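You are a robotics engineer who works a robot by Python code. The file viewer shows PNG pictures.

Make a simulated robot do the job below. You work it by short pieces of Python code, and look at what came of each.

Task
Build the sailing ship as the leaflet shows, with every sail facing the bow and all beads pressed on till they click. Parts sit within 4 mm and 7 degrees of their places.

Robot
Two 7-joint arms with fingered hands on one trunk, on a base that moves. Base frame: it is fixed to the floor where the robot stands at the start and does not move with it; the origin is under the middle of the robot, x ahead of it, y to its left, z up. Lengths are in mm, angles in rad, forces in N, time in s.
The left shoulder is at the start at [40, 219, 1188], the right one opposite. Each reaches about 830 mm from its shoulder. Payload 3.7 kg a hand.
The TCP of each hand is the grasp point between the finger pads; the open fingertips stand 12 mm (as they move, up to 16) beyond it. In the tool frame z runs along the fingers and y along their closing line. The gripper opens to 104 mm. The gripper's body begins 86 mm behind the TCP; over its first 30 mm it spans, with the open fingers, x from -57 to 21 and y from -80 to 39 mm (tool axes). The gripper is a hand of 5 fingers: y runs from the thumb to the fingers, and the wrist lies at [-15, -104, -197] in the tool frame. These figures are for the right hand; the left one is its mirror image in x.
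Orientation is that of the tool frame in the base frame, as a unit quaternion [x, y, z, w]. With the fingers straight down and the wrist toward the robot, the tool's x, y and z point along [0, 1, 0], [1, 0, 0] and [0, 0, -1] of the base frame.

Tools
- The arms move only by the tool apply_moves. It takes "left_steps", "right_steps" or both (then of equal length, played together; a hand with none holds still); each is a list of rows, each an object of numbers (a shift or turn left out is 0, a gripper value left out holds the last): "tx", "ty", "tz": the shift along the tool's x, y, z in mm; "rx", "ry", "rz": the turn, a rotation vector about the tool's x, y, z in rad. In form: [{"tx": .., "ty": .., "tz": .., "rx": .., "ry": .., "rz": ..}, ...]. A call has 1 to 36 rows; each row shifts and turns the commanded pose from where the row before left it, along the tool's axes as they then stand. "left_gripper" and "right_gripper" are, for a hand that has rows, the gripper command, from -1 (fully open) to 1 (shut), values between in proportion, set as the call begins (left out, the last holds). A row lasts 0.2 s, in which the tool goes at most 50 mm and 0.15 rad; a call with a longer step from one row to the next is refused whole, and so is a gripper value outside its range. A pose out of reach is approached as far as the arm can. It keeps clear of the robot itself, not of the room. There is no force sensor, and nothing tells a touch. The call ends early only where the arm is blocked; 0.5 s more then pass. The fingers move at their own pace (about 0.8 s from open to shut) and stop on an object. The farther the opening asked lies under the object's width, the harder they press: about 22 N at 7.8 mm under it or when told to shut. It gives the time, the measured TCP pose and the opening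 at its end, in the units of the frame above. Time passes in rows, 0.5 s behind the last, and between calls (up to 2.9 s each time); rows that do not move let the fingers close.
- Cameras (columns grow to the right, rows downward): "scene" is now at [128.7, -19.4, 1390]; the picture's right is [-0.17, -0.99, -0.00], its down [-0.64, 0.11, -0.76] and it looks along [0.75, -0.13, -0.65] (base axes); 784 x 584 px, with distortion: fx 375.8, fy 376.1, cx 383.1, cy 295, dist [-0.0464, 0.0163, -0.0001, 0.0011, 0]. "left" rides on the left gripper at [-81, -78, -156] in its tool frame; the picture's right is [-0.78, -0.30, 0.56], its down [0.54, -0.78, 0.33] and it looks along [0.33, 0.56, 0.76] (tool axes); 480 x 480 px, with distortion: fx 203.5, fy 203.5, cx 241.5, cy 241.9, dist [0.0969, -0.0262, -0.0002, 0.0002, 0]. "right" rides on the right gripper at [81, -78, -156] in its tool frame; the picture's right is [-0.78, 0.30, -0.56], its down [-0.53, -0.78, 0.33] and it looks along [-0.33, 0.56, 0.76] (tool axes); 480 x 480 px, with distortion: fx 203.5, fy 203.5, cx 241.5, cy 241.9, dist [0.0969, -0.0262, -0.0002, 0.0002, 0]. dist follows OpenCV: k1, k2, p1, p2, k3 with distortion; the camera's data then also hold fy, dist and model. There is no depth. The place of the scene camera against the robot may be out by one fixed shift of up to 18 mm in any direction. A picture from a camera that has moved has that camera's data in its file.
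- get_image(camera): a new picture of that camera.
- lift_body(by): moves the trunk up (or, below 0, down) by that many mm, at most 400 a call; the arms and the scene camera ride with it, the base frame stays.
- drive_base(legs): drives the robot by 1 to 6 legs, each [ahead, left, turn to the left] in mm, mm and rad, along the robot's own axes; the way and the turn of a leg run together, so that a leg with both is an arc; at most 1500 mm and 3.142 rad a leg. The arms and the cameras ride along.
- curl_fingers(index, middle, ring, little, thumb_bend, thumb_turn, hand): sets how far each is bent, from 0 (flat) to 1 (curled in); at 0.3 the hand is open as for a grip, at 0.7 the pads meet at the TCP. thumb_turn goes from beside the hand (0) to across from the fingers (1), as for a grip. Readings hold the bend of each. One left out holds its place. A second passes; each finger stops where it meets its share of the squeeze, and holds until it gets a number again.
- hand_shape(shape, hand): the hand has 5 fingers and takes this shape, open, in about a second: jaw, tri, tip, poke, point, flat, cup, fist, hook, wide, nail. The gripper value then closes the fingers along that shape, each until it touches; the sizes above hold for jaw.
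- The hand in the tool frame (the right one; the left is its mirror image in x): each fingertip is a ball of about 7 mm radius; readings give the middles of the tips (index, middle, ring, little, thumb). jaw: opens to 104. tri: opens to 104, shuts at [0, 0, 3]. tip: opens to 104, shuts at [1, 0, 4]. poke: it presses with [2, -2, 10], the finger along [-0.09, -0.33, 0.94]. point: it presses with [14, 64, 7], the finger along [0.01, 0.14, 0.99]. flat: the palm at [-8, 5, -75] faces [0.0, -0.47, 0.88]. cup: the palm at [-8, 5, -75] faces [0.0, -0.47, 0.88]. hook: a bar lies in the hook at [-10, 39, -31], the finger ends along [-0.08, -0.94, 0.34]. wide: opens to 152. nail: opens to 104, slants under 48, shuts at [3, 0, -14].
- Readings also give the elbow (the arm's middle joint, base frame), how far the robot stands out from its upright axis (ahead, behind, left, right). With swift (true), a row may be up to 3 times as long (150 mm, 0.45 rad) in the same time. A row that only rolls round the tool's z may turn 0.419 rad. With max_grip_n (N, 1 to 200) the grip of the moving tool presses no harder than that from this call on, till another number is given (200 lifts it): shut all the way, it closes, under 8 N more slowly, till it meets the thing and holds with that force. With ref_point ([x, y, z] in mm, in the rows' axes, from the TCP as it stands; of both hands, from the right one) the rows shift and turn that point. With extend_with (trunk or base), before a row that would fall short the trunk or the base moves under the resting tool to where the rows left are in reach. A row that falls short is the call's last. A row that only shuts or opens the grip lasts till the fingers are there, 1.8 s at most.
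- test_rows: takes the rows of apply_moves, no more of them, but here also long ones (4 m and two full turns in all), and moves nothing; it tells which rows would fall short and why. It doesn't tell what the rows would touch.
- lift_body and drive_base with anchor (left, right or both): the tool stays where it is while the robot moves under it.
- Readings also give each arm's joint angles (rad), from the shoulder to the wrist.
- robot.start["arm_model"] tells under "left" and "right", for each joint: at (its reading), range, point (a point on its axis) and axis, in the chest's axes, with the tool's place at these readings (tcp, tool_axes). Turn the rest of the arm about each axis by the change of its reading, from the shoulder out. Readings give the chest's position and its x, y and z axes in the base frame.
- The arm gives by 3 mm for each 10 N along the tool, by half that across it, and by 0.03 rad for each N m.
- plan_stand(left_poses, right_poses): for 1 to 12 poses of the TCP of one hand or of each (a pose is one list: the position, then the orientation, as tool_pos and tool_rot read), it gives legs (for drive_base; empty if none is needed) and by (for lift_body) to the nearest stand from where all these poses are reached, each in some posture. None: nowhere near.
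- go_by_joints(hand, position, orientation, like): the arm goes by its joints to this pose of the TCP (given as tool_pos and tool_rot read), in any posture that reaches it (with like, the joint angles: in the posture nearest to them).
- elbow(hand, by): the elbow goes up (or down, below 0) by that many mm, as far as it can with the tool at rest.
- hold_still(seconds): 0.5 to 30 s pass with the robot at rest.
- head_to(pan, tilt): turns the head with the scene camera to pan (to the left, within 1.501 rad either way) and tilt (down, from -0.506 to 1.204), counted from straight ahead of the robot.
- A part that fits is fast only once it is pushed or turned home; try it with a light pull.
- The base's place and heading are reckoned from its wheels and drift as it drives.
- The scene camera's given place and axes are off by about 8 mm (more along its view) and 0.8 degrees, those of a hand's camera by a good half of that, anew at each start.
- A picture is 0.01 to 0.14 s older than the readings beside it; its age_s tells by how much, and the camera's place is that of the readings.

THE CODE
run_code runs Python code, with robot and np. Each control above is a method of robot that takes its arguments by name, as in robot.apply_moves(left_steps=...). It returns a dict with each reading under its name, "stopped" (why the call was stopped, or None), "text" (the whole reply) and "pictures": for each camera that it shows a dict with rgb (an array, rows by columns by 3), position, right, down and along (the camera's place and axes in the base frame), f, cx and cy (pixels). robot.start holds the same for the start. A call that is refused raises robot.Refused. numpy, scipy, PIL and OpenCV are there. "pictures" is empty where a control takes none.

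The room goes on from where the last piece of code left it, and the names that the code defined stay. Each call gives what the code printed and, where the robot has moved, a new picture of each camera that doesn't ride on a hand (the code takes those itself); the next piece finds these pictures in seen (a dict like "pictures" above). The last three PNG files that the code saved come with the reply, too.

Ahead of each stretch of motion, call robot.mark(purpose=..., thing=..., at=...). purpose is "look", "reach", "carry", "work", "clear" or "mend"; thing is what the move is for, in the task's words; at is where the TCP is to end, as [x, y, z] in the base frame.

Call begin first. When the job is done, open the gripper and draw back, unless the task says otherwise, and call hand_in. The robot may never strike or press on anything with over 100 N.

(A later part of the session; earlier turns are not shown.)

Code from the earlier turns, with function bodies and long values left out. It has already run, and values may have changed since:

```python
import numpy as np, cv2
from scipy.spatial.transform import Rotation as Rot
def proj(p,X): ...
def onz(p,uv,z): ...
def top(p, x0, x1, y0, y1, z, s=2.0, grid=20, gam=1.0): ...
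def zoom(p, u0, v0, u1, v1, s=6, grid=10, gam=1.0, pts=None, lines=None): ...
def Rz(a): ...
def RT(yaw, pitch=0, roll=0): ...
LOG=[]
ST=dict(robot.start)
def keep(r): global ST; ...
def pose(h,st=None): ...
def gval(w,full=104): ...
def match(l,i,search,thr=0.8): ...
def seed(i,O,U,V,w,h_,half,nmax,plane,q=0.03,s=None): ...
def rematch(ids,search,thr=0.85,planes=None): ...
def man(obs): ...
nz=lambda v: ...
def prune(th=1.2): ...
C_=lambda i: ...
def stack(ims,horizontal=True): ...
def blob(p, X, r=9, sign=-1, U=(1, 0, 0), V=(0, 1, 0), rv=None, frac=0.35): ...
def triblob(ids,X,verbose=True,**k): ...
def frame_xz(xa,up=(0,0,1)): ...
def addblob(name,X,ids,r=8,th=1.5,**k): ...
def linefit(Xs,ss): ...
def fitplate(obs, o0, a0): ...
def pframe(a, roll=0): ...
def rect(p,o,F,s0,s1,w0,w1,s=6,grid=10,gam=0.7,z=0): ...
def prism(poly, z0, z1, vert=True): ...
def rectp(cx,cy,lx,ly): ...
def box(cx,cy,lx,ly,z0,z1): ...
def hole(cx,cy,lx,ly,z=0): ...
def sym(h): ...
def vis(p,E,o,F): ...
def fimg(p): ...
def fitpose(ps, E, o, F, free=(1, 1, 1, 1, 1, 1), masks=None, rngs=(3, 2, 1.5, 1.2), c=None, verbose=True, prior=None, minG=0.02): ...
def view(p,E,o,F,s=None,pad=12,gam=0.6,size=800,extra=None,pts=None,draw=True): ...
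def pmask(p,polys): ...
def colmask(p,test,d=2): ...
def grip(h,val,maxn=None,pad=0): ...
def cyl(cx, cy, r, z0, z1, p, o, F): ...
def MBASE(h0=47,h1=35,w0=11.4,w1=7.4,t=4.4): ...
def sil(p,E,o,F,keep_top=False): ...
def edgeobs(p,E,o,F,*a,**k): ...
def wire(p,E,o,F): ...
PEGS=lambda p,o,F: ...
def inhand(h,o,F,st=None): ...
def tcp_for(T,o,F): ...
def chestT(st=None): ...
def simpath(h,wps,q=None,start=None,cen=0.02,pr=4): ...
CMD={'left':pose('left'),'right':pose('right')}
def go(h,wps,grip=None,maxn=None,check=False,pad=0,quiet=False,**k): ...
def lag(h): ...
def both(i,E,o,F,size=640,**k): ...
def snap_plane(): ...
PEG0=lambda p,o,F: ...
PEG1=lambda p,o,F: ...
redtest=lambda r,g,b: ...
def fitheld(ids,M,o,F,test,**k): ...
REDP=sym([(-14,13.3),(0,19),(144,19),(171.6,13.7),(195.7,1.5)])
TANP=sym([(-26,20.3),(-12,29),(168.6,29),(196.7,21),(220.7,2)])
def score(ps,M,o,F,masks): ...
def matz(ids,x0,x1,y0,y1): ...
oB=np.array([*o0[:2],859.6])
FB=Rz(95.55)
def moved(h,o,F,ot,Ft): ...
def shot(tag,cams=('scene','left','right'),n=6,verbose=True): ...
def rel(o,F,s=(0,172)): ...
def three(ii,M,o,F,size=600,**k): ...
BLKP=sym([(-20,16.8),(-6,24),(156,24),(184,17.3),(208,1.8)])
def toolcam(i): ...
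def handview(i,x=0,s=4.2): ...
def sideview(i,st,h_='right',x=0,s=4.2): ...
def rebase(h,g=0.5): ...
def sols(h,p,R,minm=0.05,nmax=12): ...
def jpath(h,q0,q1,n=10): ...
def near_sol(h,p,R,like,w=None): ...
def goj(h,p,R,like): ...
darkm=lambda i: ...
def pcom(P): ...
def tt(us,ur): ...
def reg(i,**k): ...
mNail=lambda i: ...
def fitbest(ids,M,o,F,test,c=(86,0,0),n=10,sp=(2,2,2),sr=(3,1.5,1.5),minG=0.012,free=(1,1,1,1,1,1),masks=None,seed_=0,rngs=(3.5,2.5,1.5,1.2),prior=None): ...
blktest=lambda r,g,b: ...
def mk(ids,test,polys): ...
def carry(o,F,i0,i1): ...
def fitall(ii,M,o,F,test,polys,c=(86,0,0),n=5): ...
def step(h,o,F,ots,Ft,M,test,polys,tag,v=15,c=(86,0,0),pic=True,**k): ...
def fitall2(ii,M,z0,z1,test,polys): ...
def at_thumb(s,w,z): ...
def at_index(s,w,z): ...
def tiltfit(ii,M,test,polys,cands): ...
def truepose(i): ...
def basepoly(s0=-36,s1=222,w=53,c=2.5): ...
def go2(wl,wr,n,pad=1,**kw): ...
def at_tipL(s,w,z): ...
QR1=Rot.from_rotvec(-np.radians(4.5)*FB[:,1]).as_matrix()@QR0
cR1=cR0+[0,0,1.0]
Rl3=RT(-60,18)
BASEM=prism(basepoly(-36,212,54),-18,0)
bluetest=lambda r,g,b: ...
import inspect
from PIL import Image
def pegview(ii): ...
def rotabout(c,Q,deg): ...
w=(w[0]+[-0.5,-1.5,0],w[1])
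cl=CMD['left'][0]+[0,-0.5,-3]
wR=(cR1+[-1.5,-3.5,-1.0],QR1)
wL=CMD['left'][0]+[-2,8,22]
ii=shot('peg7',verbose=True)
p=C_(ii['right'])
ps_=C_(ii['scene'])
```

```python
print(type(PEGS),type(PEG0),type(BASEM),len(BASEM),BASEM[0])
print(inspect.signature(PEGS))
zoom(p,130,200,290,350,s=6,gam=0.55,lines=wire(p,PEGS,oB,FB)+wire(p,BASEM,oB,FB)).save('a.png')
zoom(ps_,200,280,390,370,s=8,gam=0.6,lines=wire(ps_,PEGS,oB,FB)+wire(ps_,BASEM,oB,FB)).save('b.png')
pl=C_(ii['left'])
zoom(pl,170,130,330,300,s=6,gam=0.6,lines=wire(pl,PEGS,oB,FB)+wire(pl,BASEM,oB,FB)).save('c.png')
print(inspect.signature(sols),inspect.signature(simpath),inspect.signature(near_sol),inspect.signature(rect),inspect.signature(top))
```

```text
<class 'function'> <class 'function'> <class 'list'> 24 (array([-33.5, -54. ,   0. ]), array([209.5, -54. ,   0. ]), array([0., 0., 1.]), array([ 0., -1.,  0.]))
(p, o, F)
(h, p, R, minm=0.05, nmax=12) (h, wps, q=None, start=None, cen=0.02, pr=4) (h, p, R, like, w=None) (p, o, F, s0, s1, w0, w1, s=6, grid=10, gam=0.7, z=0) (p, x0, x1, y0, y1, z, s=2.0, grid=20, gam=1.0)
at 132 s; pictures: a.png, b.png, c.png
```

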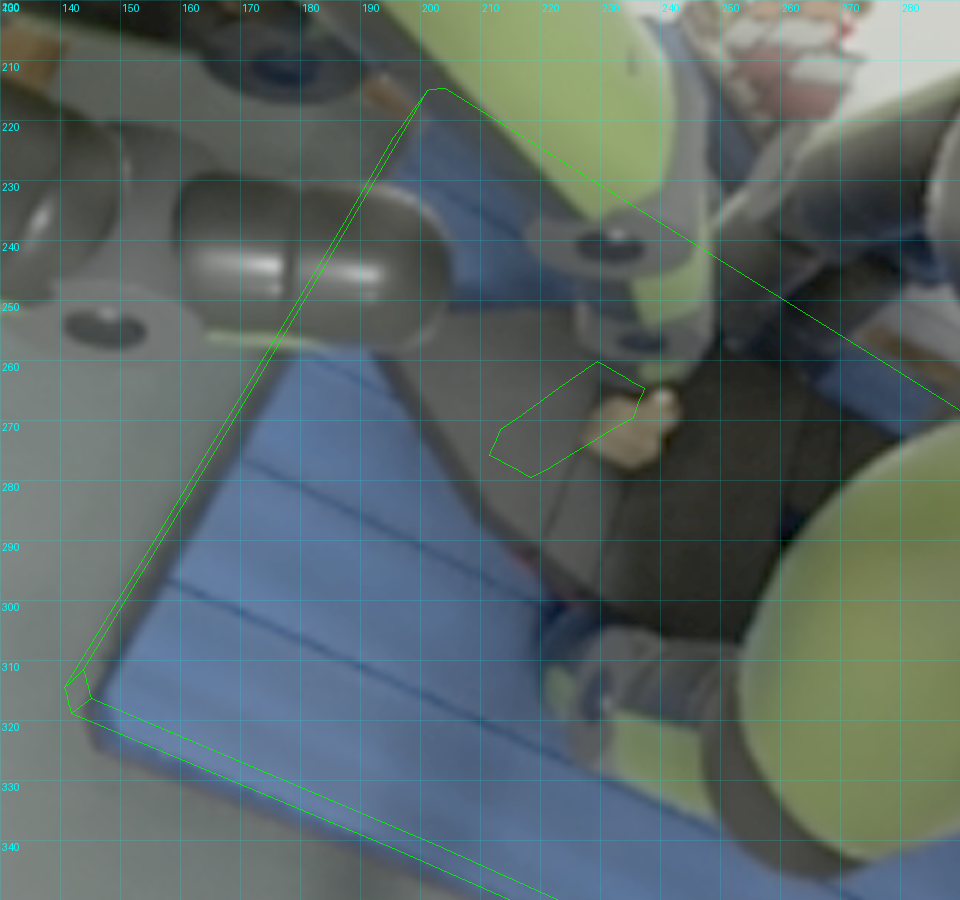

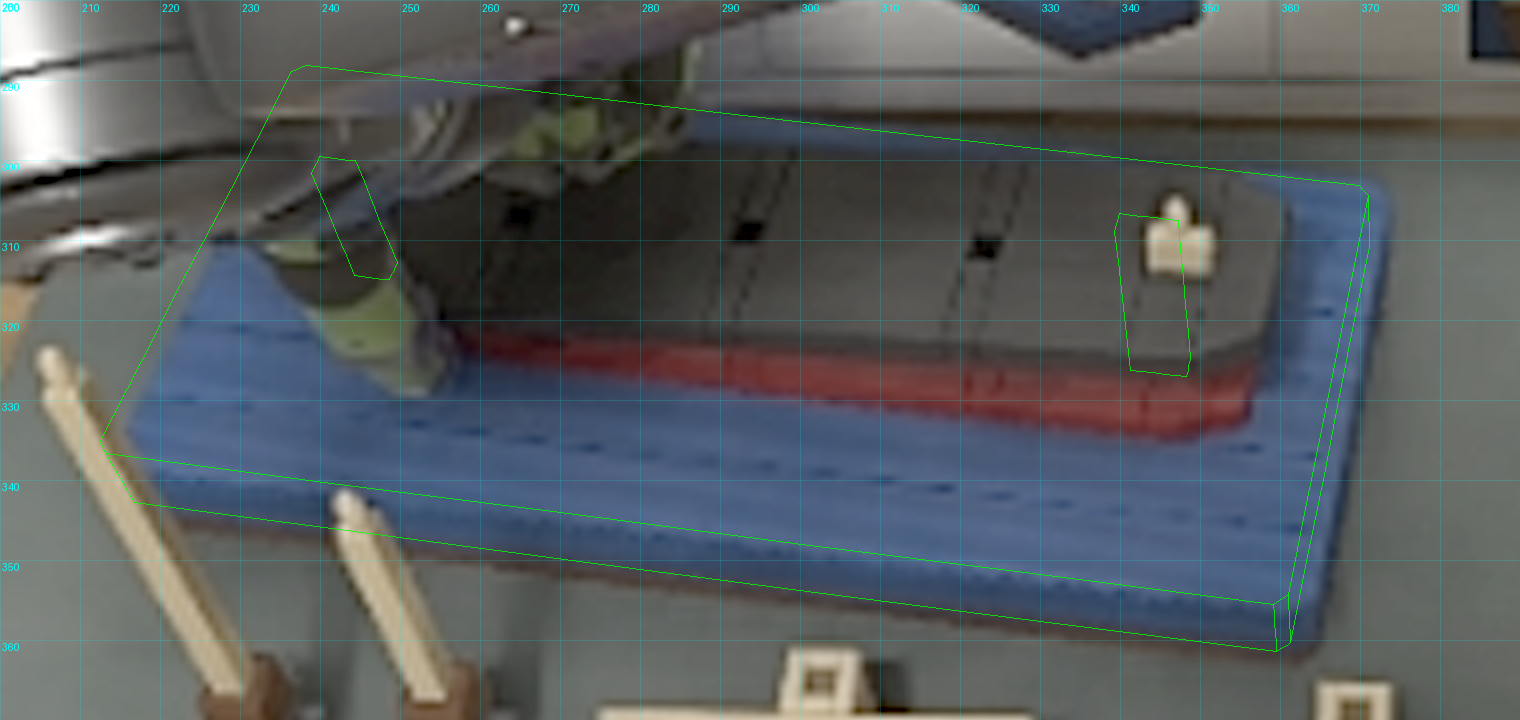

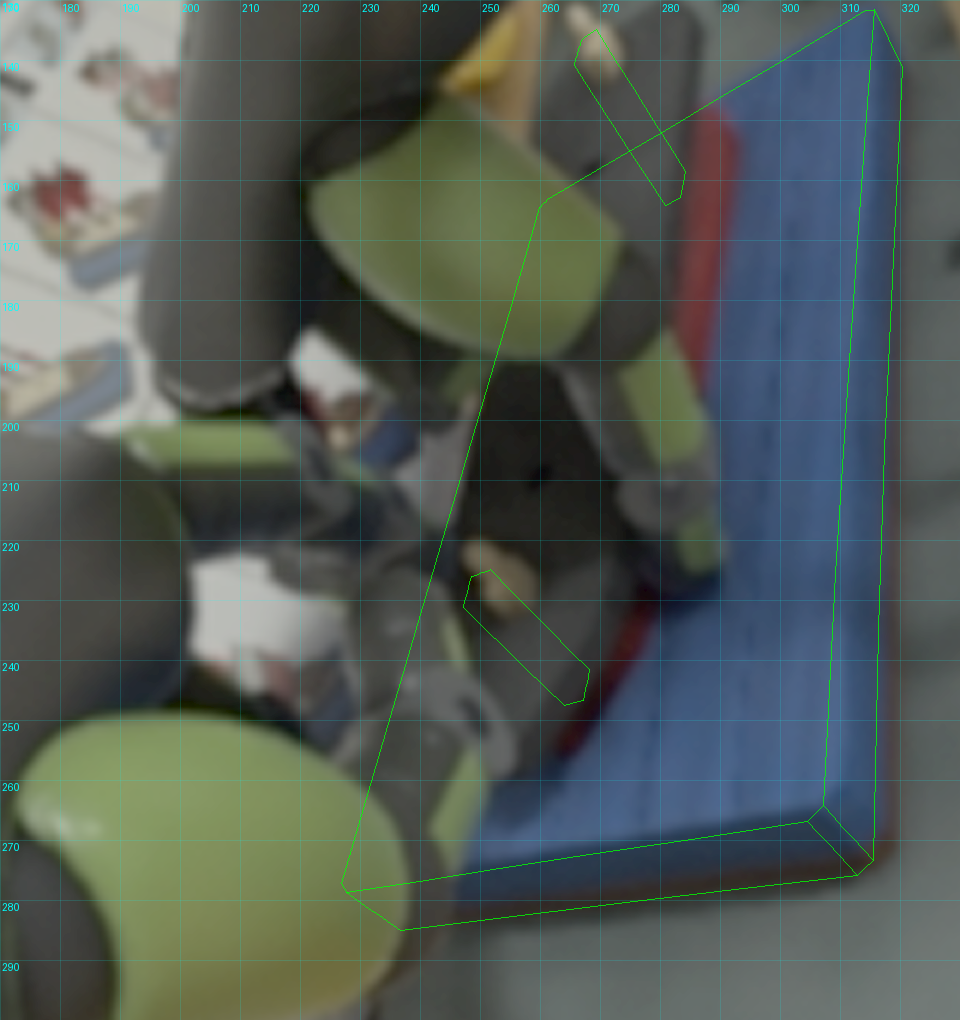

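```python
a_=np.ravel(onz(ps_,[346.9,305.4],oB[2]+54)); b_=np.ravel(onz(p,[240.6,268.2],oB[2]+42))
print(FB.T@(a_-oB),FB.T@(b_-oB))
oB0,FB0=oB.copy(),FB.copy()
FBn=Rz(np.degrees(np.arctan2(*(b_-a_)[[1,0]]))); oBn=b_-FBn@[172,0,42]
print(oBn,np.degrees(np.arctan2(*(b_-a_)[[1,0]])),Rz(90))
stack([rect(p,oBn,FBn,140,230,-60,60,s=7,z=0,gam=0.6),rect(pl,oBn,FBn,140,230,-60,60,s=7,z=0,gam=0.6),rect(p,oBn,FBn,140,230,-60,60,s=7,z=21,gam=0.6)]).save('a.png')
```

```text
[-6.20259755 -0.27161985 54.        ] [167.51943996   3.42047519  42.        ]
[760.46753658  47.21839553 859.6       ] 96.76751750549995 [[ 6.123234e-17 -1.000000e+00  0.000000e+00]
 [ 1.000000e+00  6.123234e-17  0.000000e+00]
 [ 0.000000e+00  0.000000e+00  1.000000e+00]]
at 132 s; pictures: a.png
```

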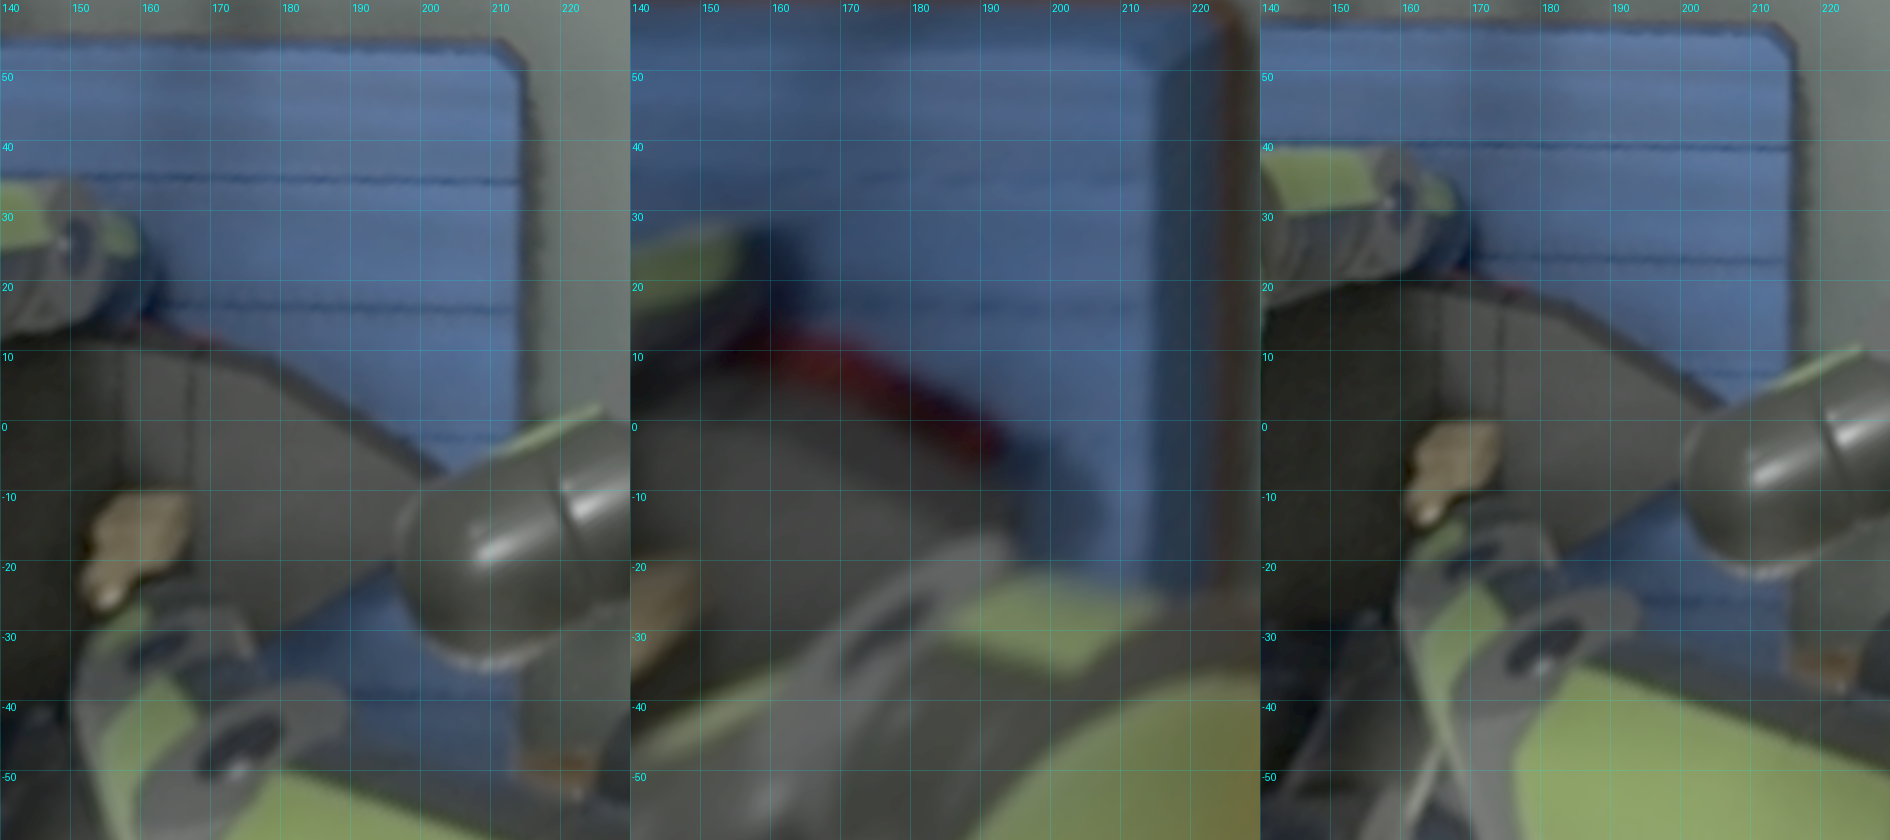

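```python
Rl4=RT(-62,23)
spot=oBn+FBn@[205,13.5,0]
robot.mark(purpose='mend',thing='base: hold it down beside the bow to free the black hull plate',at=[float(x) for x in spot+[0,0,12]])
go('left',[(np.array([712,284,915.]),Rl4)],v=20,blend=1,check=True)
keep(robot.hand_shape(shape='poke',hand='left')); print(ST['left_fingertips'],ST['left_bend'])
```

```text
left t 132.9 at [709.3 282.9 917.6] yaw -61.8 meas-cmd [-2.7 -1.1  2.6] deg [ 0.31 -0.08  0.26] w 95.9 q [ 1.07  0.4  -0.78  0.83  1.88 -1.48 -1.46]
[[-2.5, 5.0, 3.8], [8.5, -3.7, -42.4], [24.7, -7.8, -52.7], [39.4, -8.9, -55.2], [-10.4, 0.5, -38.0]] [0.68, 0.9, 0.93, 0.92, 1.0, 0.94]
at 134 s; pictures: scene
```

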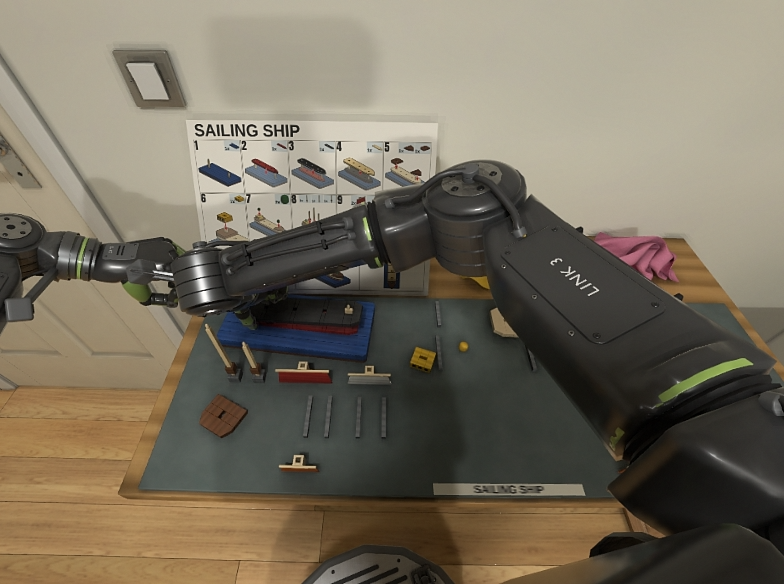

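```python
Tp=np.array([-2.3,1.0,3.7])
t1=spot+[0,0,17]-Rl4@Tp+[1.5,0.8,-1.5]
go('left',[(t1+[-4,7,18],Rl4),(t1,Rl4)],v=20,blend=8,pad=1,check=True)
ii=shot('poke0',verbose=False)
def pokeview(ii):
    pl_,Rl_=pose('left'); T_=np.array(ST['left_fingertips'][0]); tipw=pl_+Rl_@T_; print('tip',T_,np.round(FBn.T@(tipw-oBn),1))
    pt_,Rt_=truepose(ii['left']); tw=pt_+Rt_@T_; print('true',np.round(FBn.T@(tw-oBn),1))
    out=[]
    for cam in ('right','left'):
        p=C_(ii[cam]); uv=np.ravel(proj(p,spot+[0,0,15]))
        out.append(zoom(p,int(uv[0])-70,int(uv[1])-70,int(uv[0])+70,int(uv[1])+70,s=6,gam=0.55,pts=[tipw,spot]))
    stack(out).save('a.png')
pokeview(ii); lag('right')
```

```text
left t 135.8 at [723.6 251.7 880.3] yaw -61.9 meas-cmd [-1.7 -1.5  2.2] deg [-0.09  0.03  0.12] w 0.0 q [ 1.02  0.33 -0.79  0.8   1.85 -1.42 -1.5 ]
tip [-2.4 -0.2  3.9] [205.3  14.3  17. ]
true [206.8  14.5  16.7]
right t 135.8 at [743.3 200.  875.2] yaw 5.3 meas-cmd [-0.8 -0.5 -0.1] deg [-0.41  0.04 -0.21] w 33.0 q [ 1.47  0.07 -1.83  1.38  0.85 -1.44  1.98]
at 136 s; pictures: scene, a.png
```

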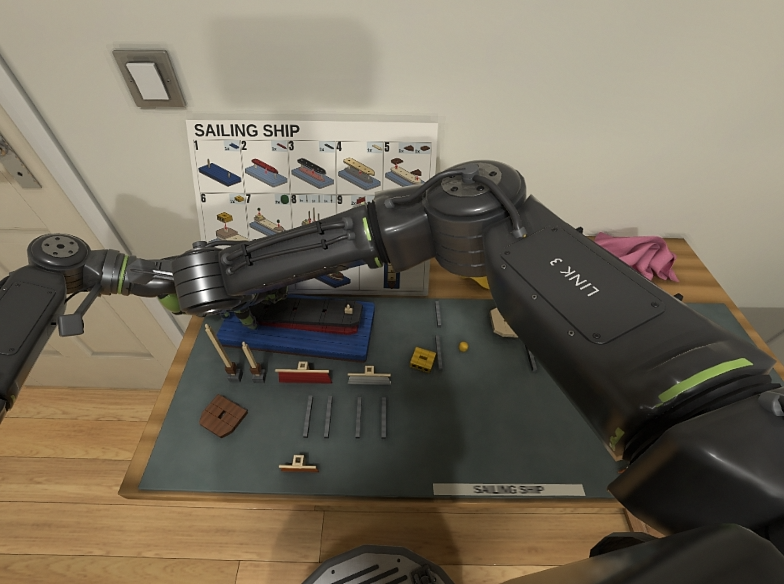

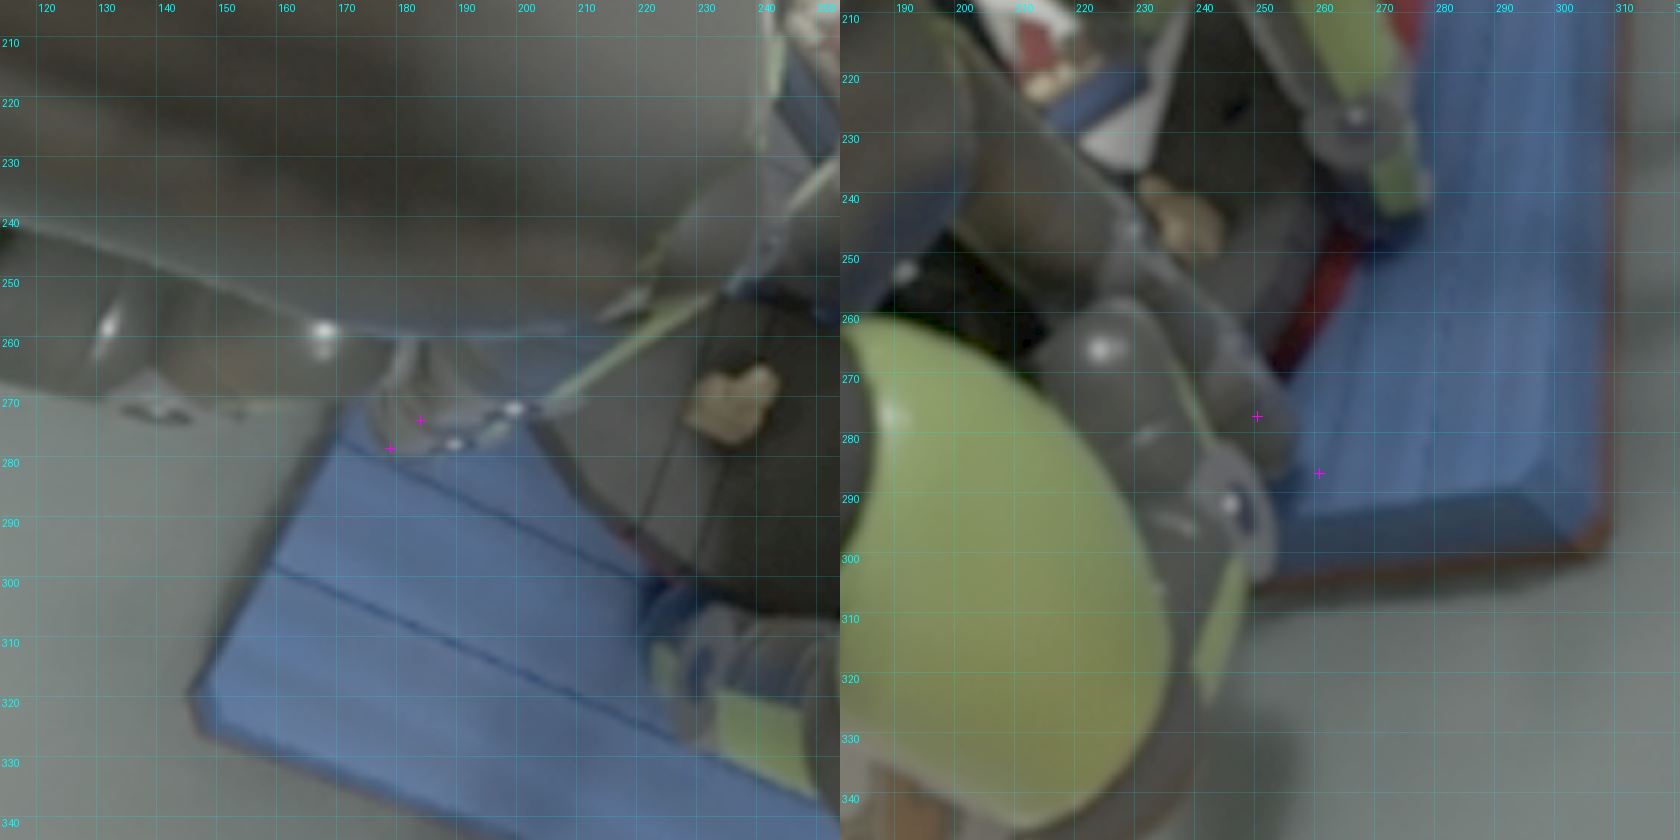

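```python
c0=CMD['left'][0]+FBn@[-1.5,2.5,0]
go('left',[(c0+[0,0,-6],Rl4),(c0+[0,0,-17],Rl4)],v=5,blend=1,pad=1)
ii=shot('poke1',verbose=False); pokeview(ii); lag('right'); print(ST['left_bend'])
```

```text
left t 137.7 at [721.6 251.2 870.6] yaw -62.1 meas-cmd [-1.4 -0.2  9.5] deg [-0.57 -0.37 -0.09] w 0.0 q [ 1.    0.32 -0.78  0.77  1.86 -1.42 -1.53]
tip [-2.3  1.5  2.8] [204.   15.8   9. ]
true [204.8  15.9   9.4]
right t 137.7 at [743.2 199.9 875.2] yaw 5.3 meas-cmd [-0.9 -0.6 -0.1] deg [-0.4  -0.12 -0.22] w 32.6 q [ 1.47  0.07 -1.83  1.38  0.85 -1.44  1.98]
[0.71, 0.93, 0.95, 0.96, 1.0, 1.0]
at 138 s; pictures: scene, a.png
```

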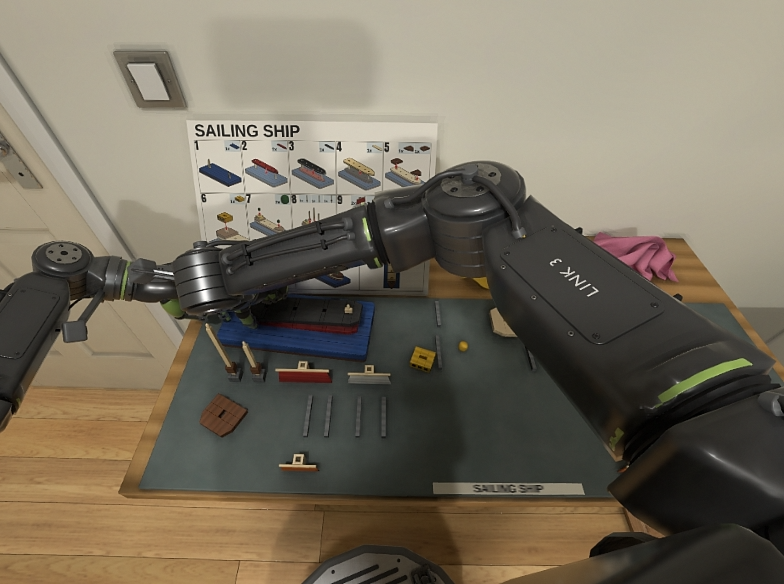

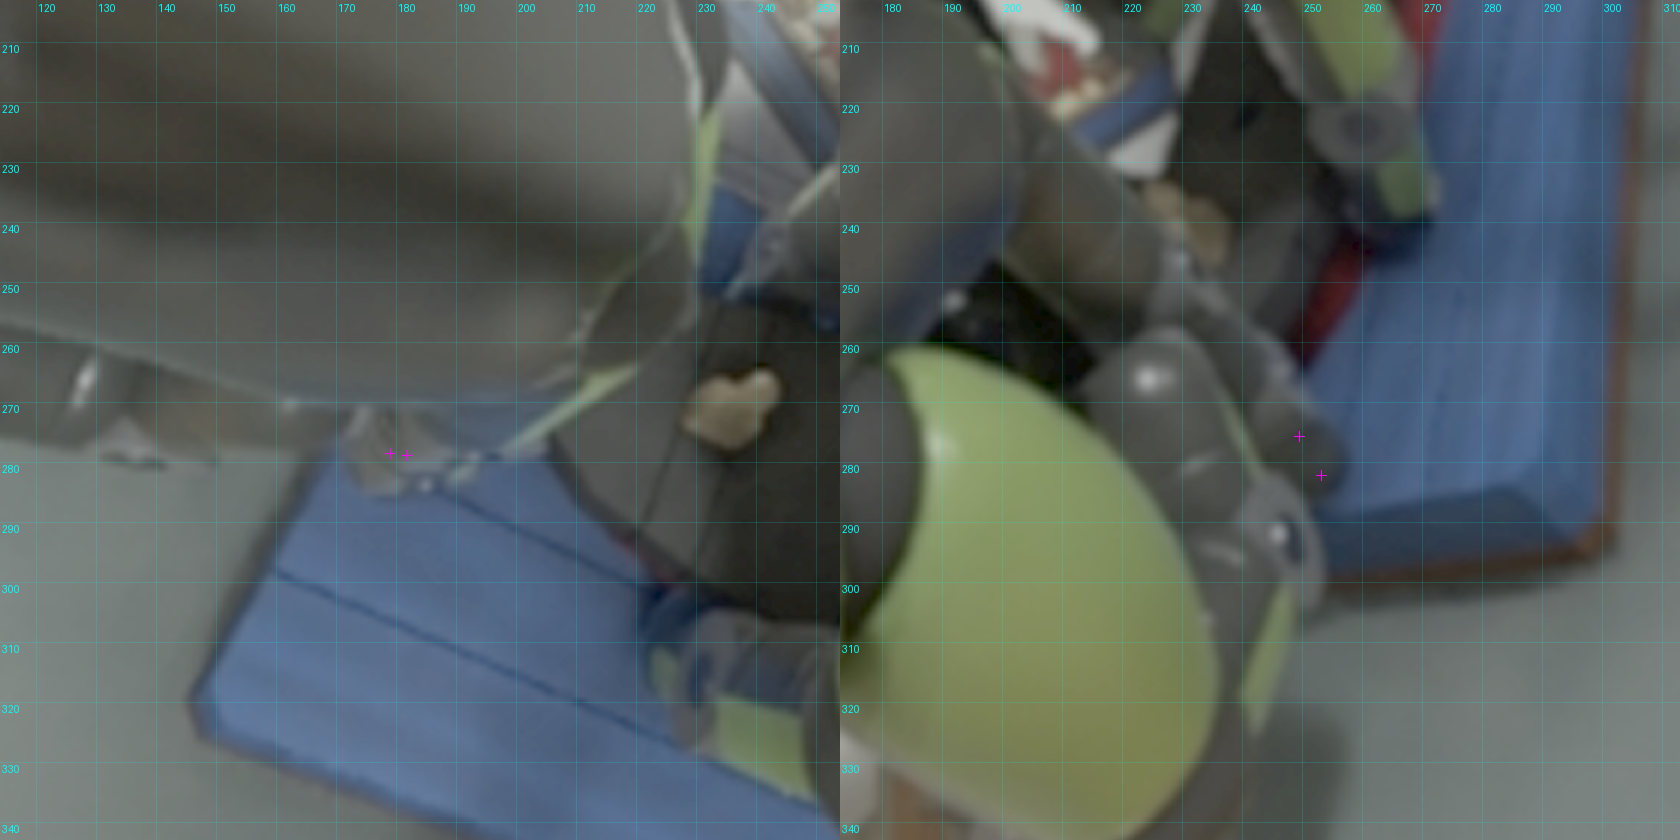

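```python
piv=oBn+FBn@[0,0,31.5]
cR2,QR2=CMD['right']
w=rotabout(cR2,QR2,4.2); w=(w[0]+[0,0.3,1.5],w[1]); print(w[0]-cR2)
cl=CMD['left'][0]+[0,0,-7.5]
robot.mark(purpose='mend',thing='black hull plate: lift its bow end to free it',at=[float(x) for x in w[0]])
go2([(cl,Rl4)],[w],6,pad=1)
print(ST['right_fingertips'])
ii=shot('poke2',verbose=False); pokeview(ii)
ps_=C_(ii['scene']); zoom(ps_,200,280,390,370,s=8,gam=0.6).save('b.png')
```

```text
[-0.07187522  1.03968623 12.83264757]
left t 139.4 at [721.8 251.4 870.4] yaw -62.1 meas-cmd [-1.2  0.  16.8] deg [-0.86 -0.68 -0.03] w 0.0 q [ 1.    0.32 -0.78  0.76  1.86 -1.42 -1.54]
right t 139.4 at [742.5 199.1 877.8] yaw 5.3 meas-cmd [ -1.6  -2.5 -10.3] deg [-0.78 -0.26 -0.18] w 31.4 q [ 1.47  0.11 -1.82  1.45  0.81 -1.42  2.04]
[[10.0, 26.9, 3.9], [-8.3, 24.5, 4.4], [-24.9, -4.4, -64.8], [-37.4, -5.7, -71.1], [1.4, -25.6, 3.5]]
tip [-2.2  0.9  2.5] [204.8  15.7   8.9]
true [205.9  16.3   8.6]
at 139 s; pictures: scene, a.png, b.png
```

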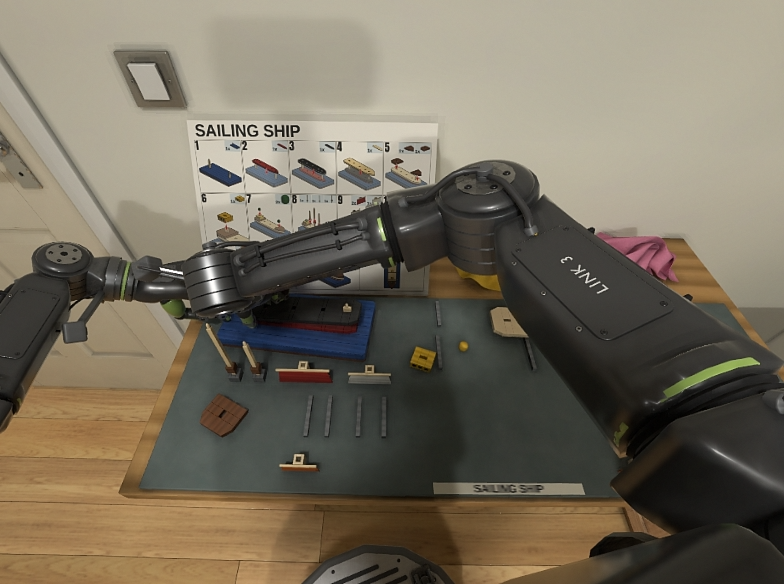

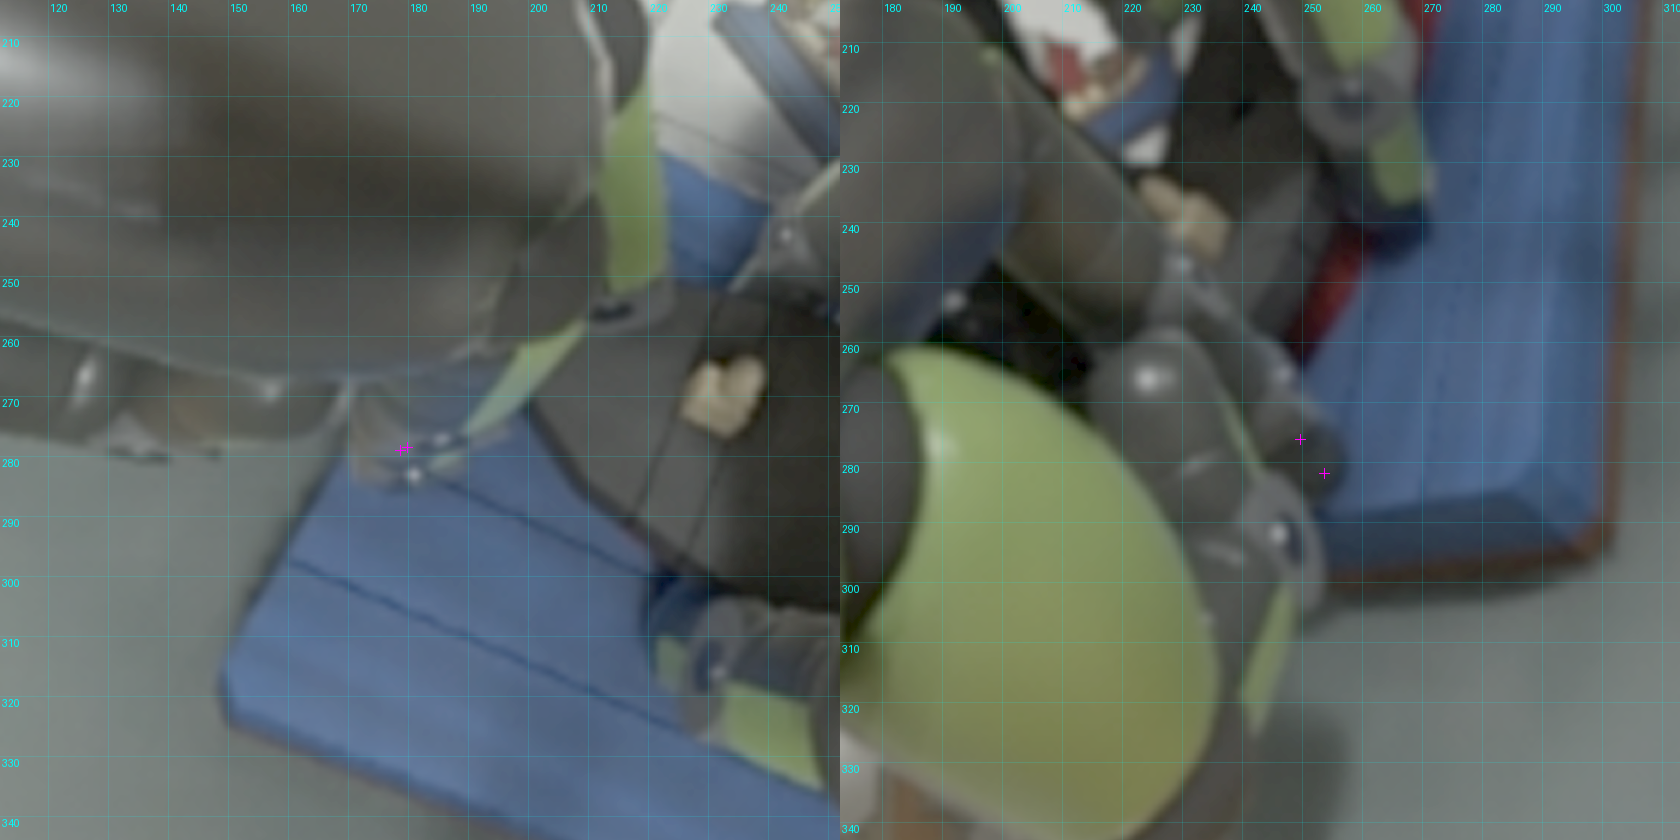

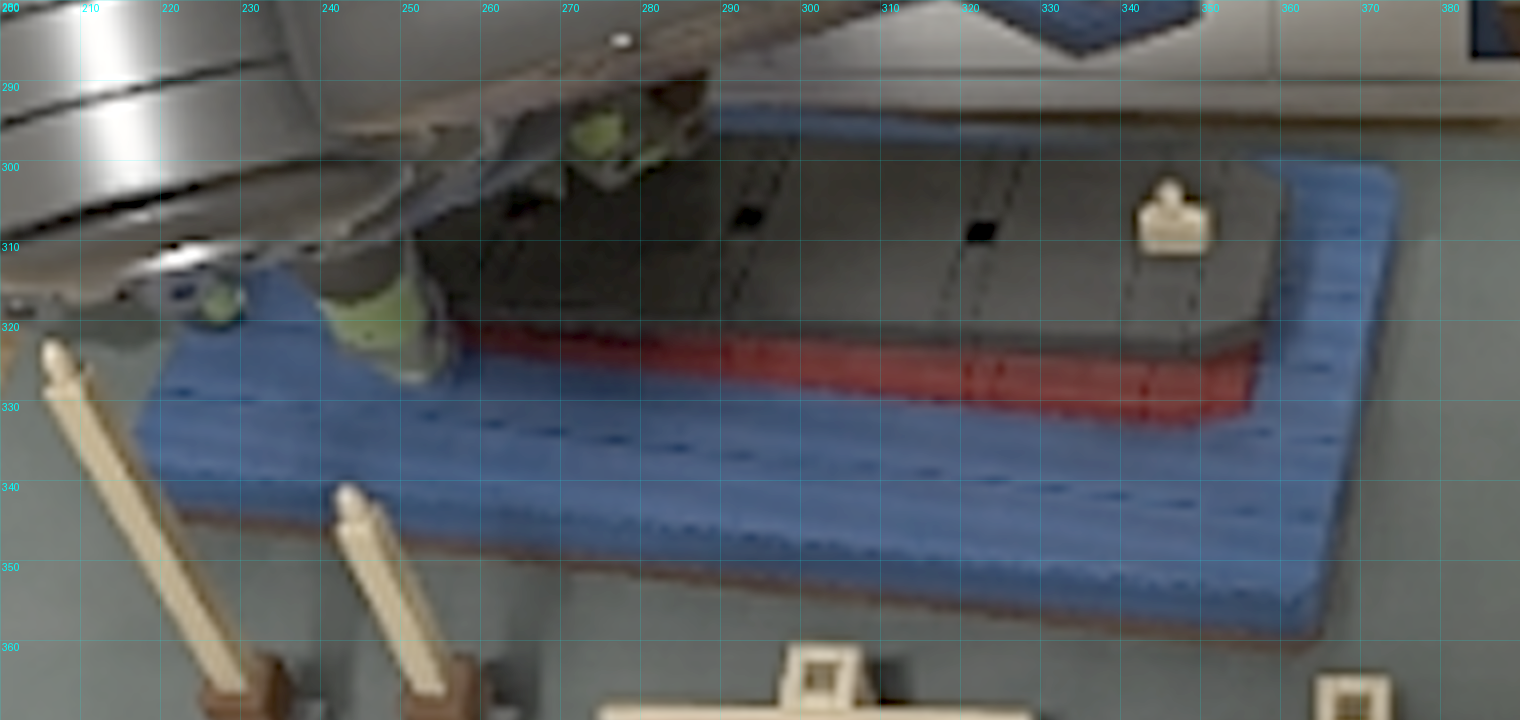

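```python
cR3,QR3=CMD['right']
pv=oBn+FBn@[155,-1,21]
def rolled(deg,c=cR3,Q=QR3,dw=0):
    D=Rot.from_rotvec(FBn[:,0]*np.radians(deg)).as_matrix(); return pv+D@(c-pv)+FBn[:,1]*dw,D@Q
robot.mark(purpose='mend',thing='black hull plate: rock it free',at=[float(x) for x in cR3])
for a in (3.0,-3.0):
    go('right',[rolled(a)],n=3 if a>0 else 5,v0=1,v1=1,blend=1)
    print(ST['right_fingertips'])
    if pose('right')[0][2]-CMD['right'][0][2]>-5: break
lag('left')
ii=shot('poke3',verbose=False); pokeview(ii)
ps_=C_(ii['scene']); zoom(ps_,200,280,390,370,s=8,gam=0.6).save('b.png')
```

```text
right t 140.5 at [741.7 201.1 881.4] yaw 5.5 meas-cmd [-2.7 -0.5 -6.7] deg [-0.38 -0.81  0.1 ] w 30.6 q [ 1.47  0.12 -1.79  1.43  0.85 -1.4   2.  ]
[[10.0, 26.9, 3.9], [-8.9, 22.5, 3.8], [-24.9, -4.4, -64.8], [-37.4, -5.7, -71.1], [1.4, -25.8, 3.0]]
right t 141.9 at [742.6 201.2 882.7] yaw 5.4 meas-cmd [-1.1 -0.3 -5.5] deg [ 0.16 -0.32  0.  ] w 30.4 q [ 1.47  0.11 -1.83  1.47  0.75 -1.44  2.07]
[[10.0, 26.9, 3.9], [-8.8, 22.1, 4.2], [-24.9, -4.4, -64.8], [-37.4, -5.7, -71.1], [1.3, -25.7, 2.8]]
left t 141.9 at [721.4 252.1 870.2] yaw -62.1 meas-cmd [-1.6  0.7 16.6] deg [-0.84 -0.79 -0.01] w 0.0 q [ 1.    0.32 -0.78  0.76  1.86 -1.42 -1.54]
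tip [-1.9  1.8  3. ] [204.7  15.4   8.6]
true [205.4  16.6   7.7]
at 142 s; pictures: scene, a.png, b.png
```

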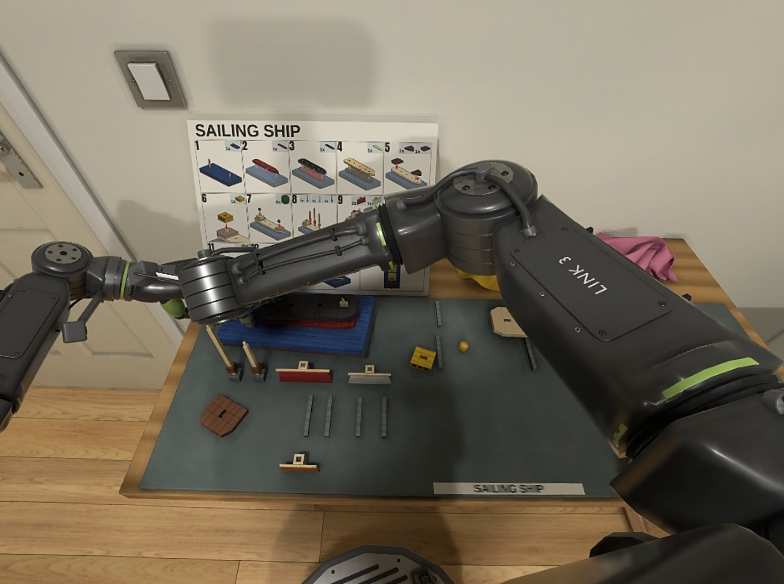

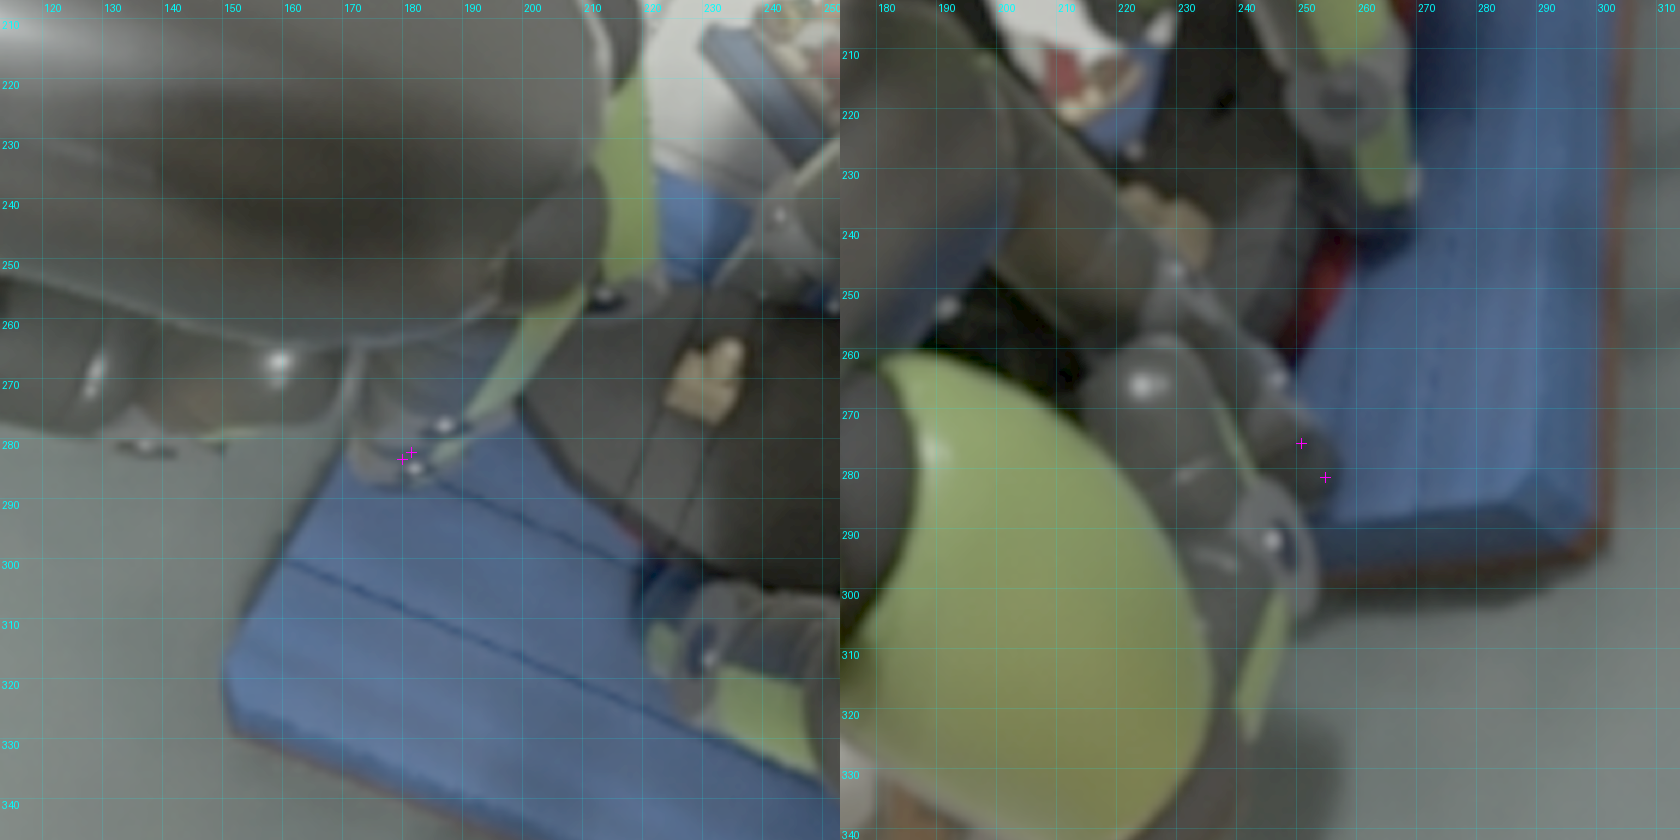

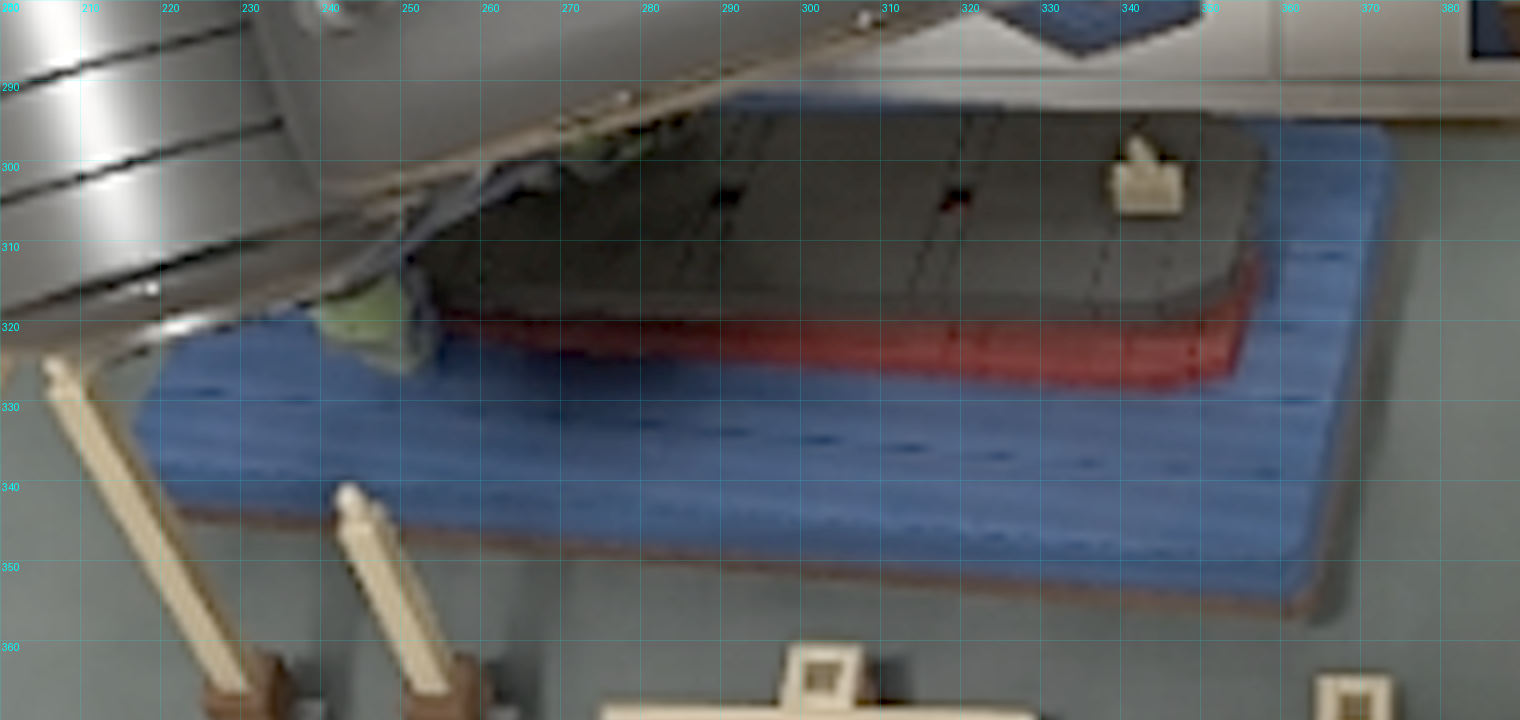

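```python
robot.mark(purpose='mend',thing='base: set it down flat again',at=[float(x) for x in cR2])
go2([(CMD['left'][0]+[0,0,10],Rl4)],[(cR2+[0,0,-0.5],QR2)],5,pad=0)
robot.mark(purpose='clear',thing='black hull plate: let go',at=[float(x) for x in cR2+[0,-8,62]])
grip('right',gval(64),pad=1)
cl=CMD['left'][0]
Rup=RT(8,4)
go2([(cl+[0,0,22],Rl4),(cl+[-25,60,75],Rl4)],[(cR2+[0,-3,30],QR2),(cR2+[0,-45,72],Rup)],7,pad=0)
ii=shot('free1',verbose=True)
ps_=C_(ii['scene']); zoom(ps_,200,280,390,370,s=8,gam=0.6).save('b.png')
stack([Image.fromarray(np.clip(C_(ii[c])['rgb'],0,255).astype(np.uint8)).resize((900,900),Image.LANCZOS) for c in ('left','right')]).save('a.png')
```

```text
left t 143.3 at [721.4 252.6 870.4] yaw -61.9 meas-cmd [-1.6  1.2  6.8] deg [-0.34 -0.38  0.17] w 0.0 q [ 1.    0.33 -0.78  0.78  1.85 -1.42 -1.52]
right t 143.3 at [743.6 200.1 875.4] yaw 5.5 meas-cmd [-0.5 -0.4  0.6] deg [ 0.35 -0.66  0.01] w 30.6 q [ 1.47  0.07 -1.83  1.39  0.84 -1.44  2.  ]
right [743.1 199.  875.2] yaw 5.5 z-axis [ 0.014  0.081 -0.997] w 64.9 q [ 1.47  0.07 -1.83  1.39  0.85 -1.44  1.99] elbow [710.4, -114.4, 1148.9]
t 145.0 stopped None chest [292.9, -120.9, 1185.1]
[[9.2, 39.2, 3.3], [-8.7, 38.1, 4.7], [-24.6, -7.3, -56.2], [-35.9, -8.0, -62.9], [0.3, -40.4, 3.5]]
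left t 147.0 at [695.4 310.  939.5] yaw -61.8 meas-cmd [-2.6 -1.4  0.9] deg [-0.07 -0.06  0.25] w 0.0 q [ 1.1   0.43 -0.76  0.78  1.9  -1.56 -1.48]
right t 147.0 at [742.3 154.8 946. ] yaw 8.1 meas-cmd [-1.8 -0.7 -1.3] deg [-0.02 -0.31  0.11] w 64.9 q [ 1.6   0.19 -1.79  1.64  0.91 -1.61  1.94]
reg 151 scene n 82 med 0.09 [-0.1  0.1 -0.4  0.3 -0.5  1.1]
reg 152 left n 69 med 0.15 [-0.2  0.   0.4  1.4  0.6  0. ]
reg 153 right n 114 med 0.10 [ 1.1 -1.7  0.1  0.2 -0.2 -1.4]
at 147 s; pictures: scene, b.png, a.png
```

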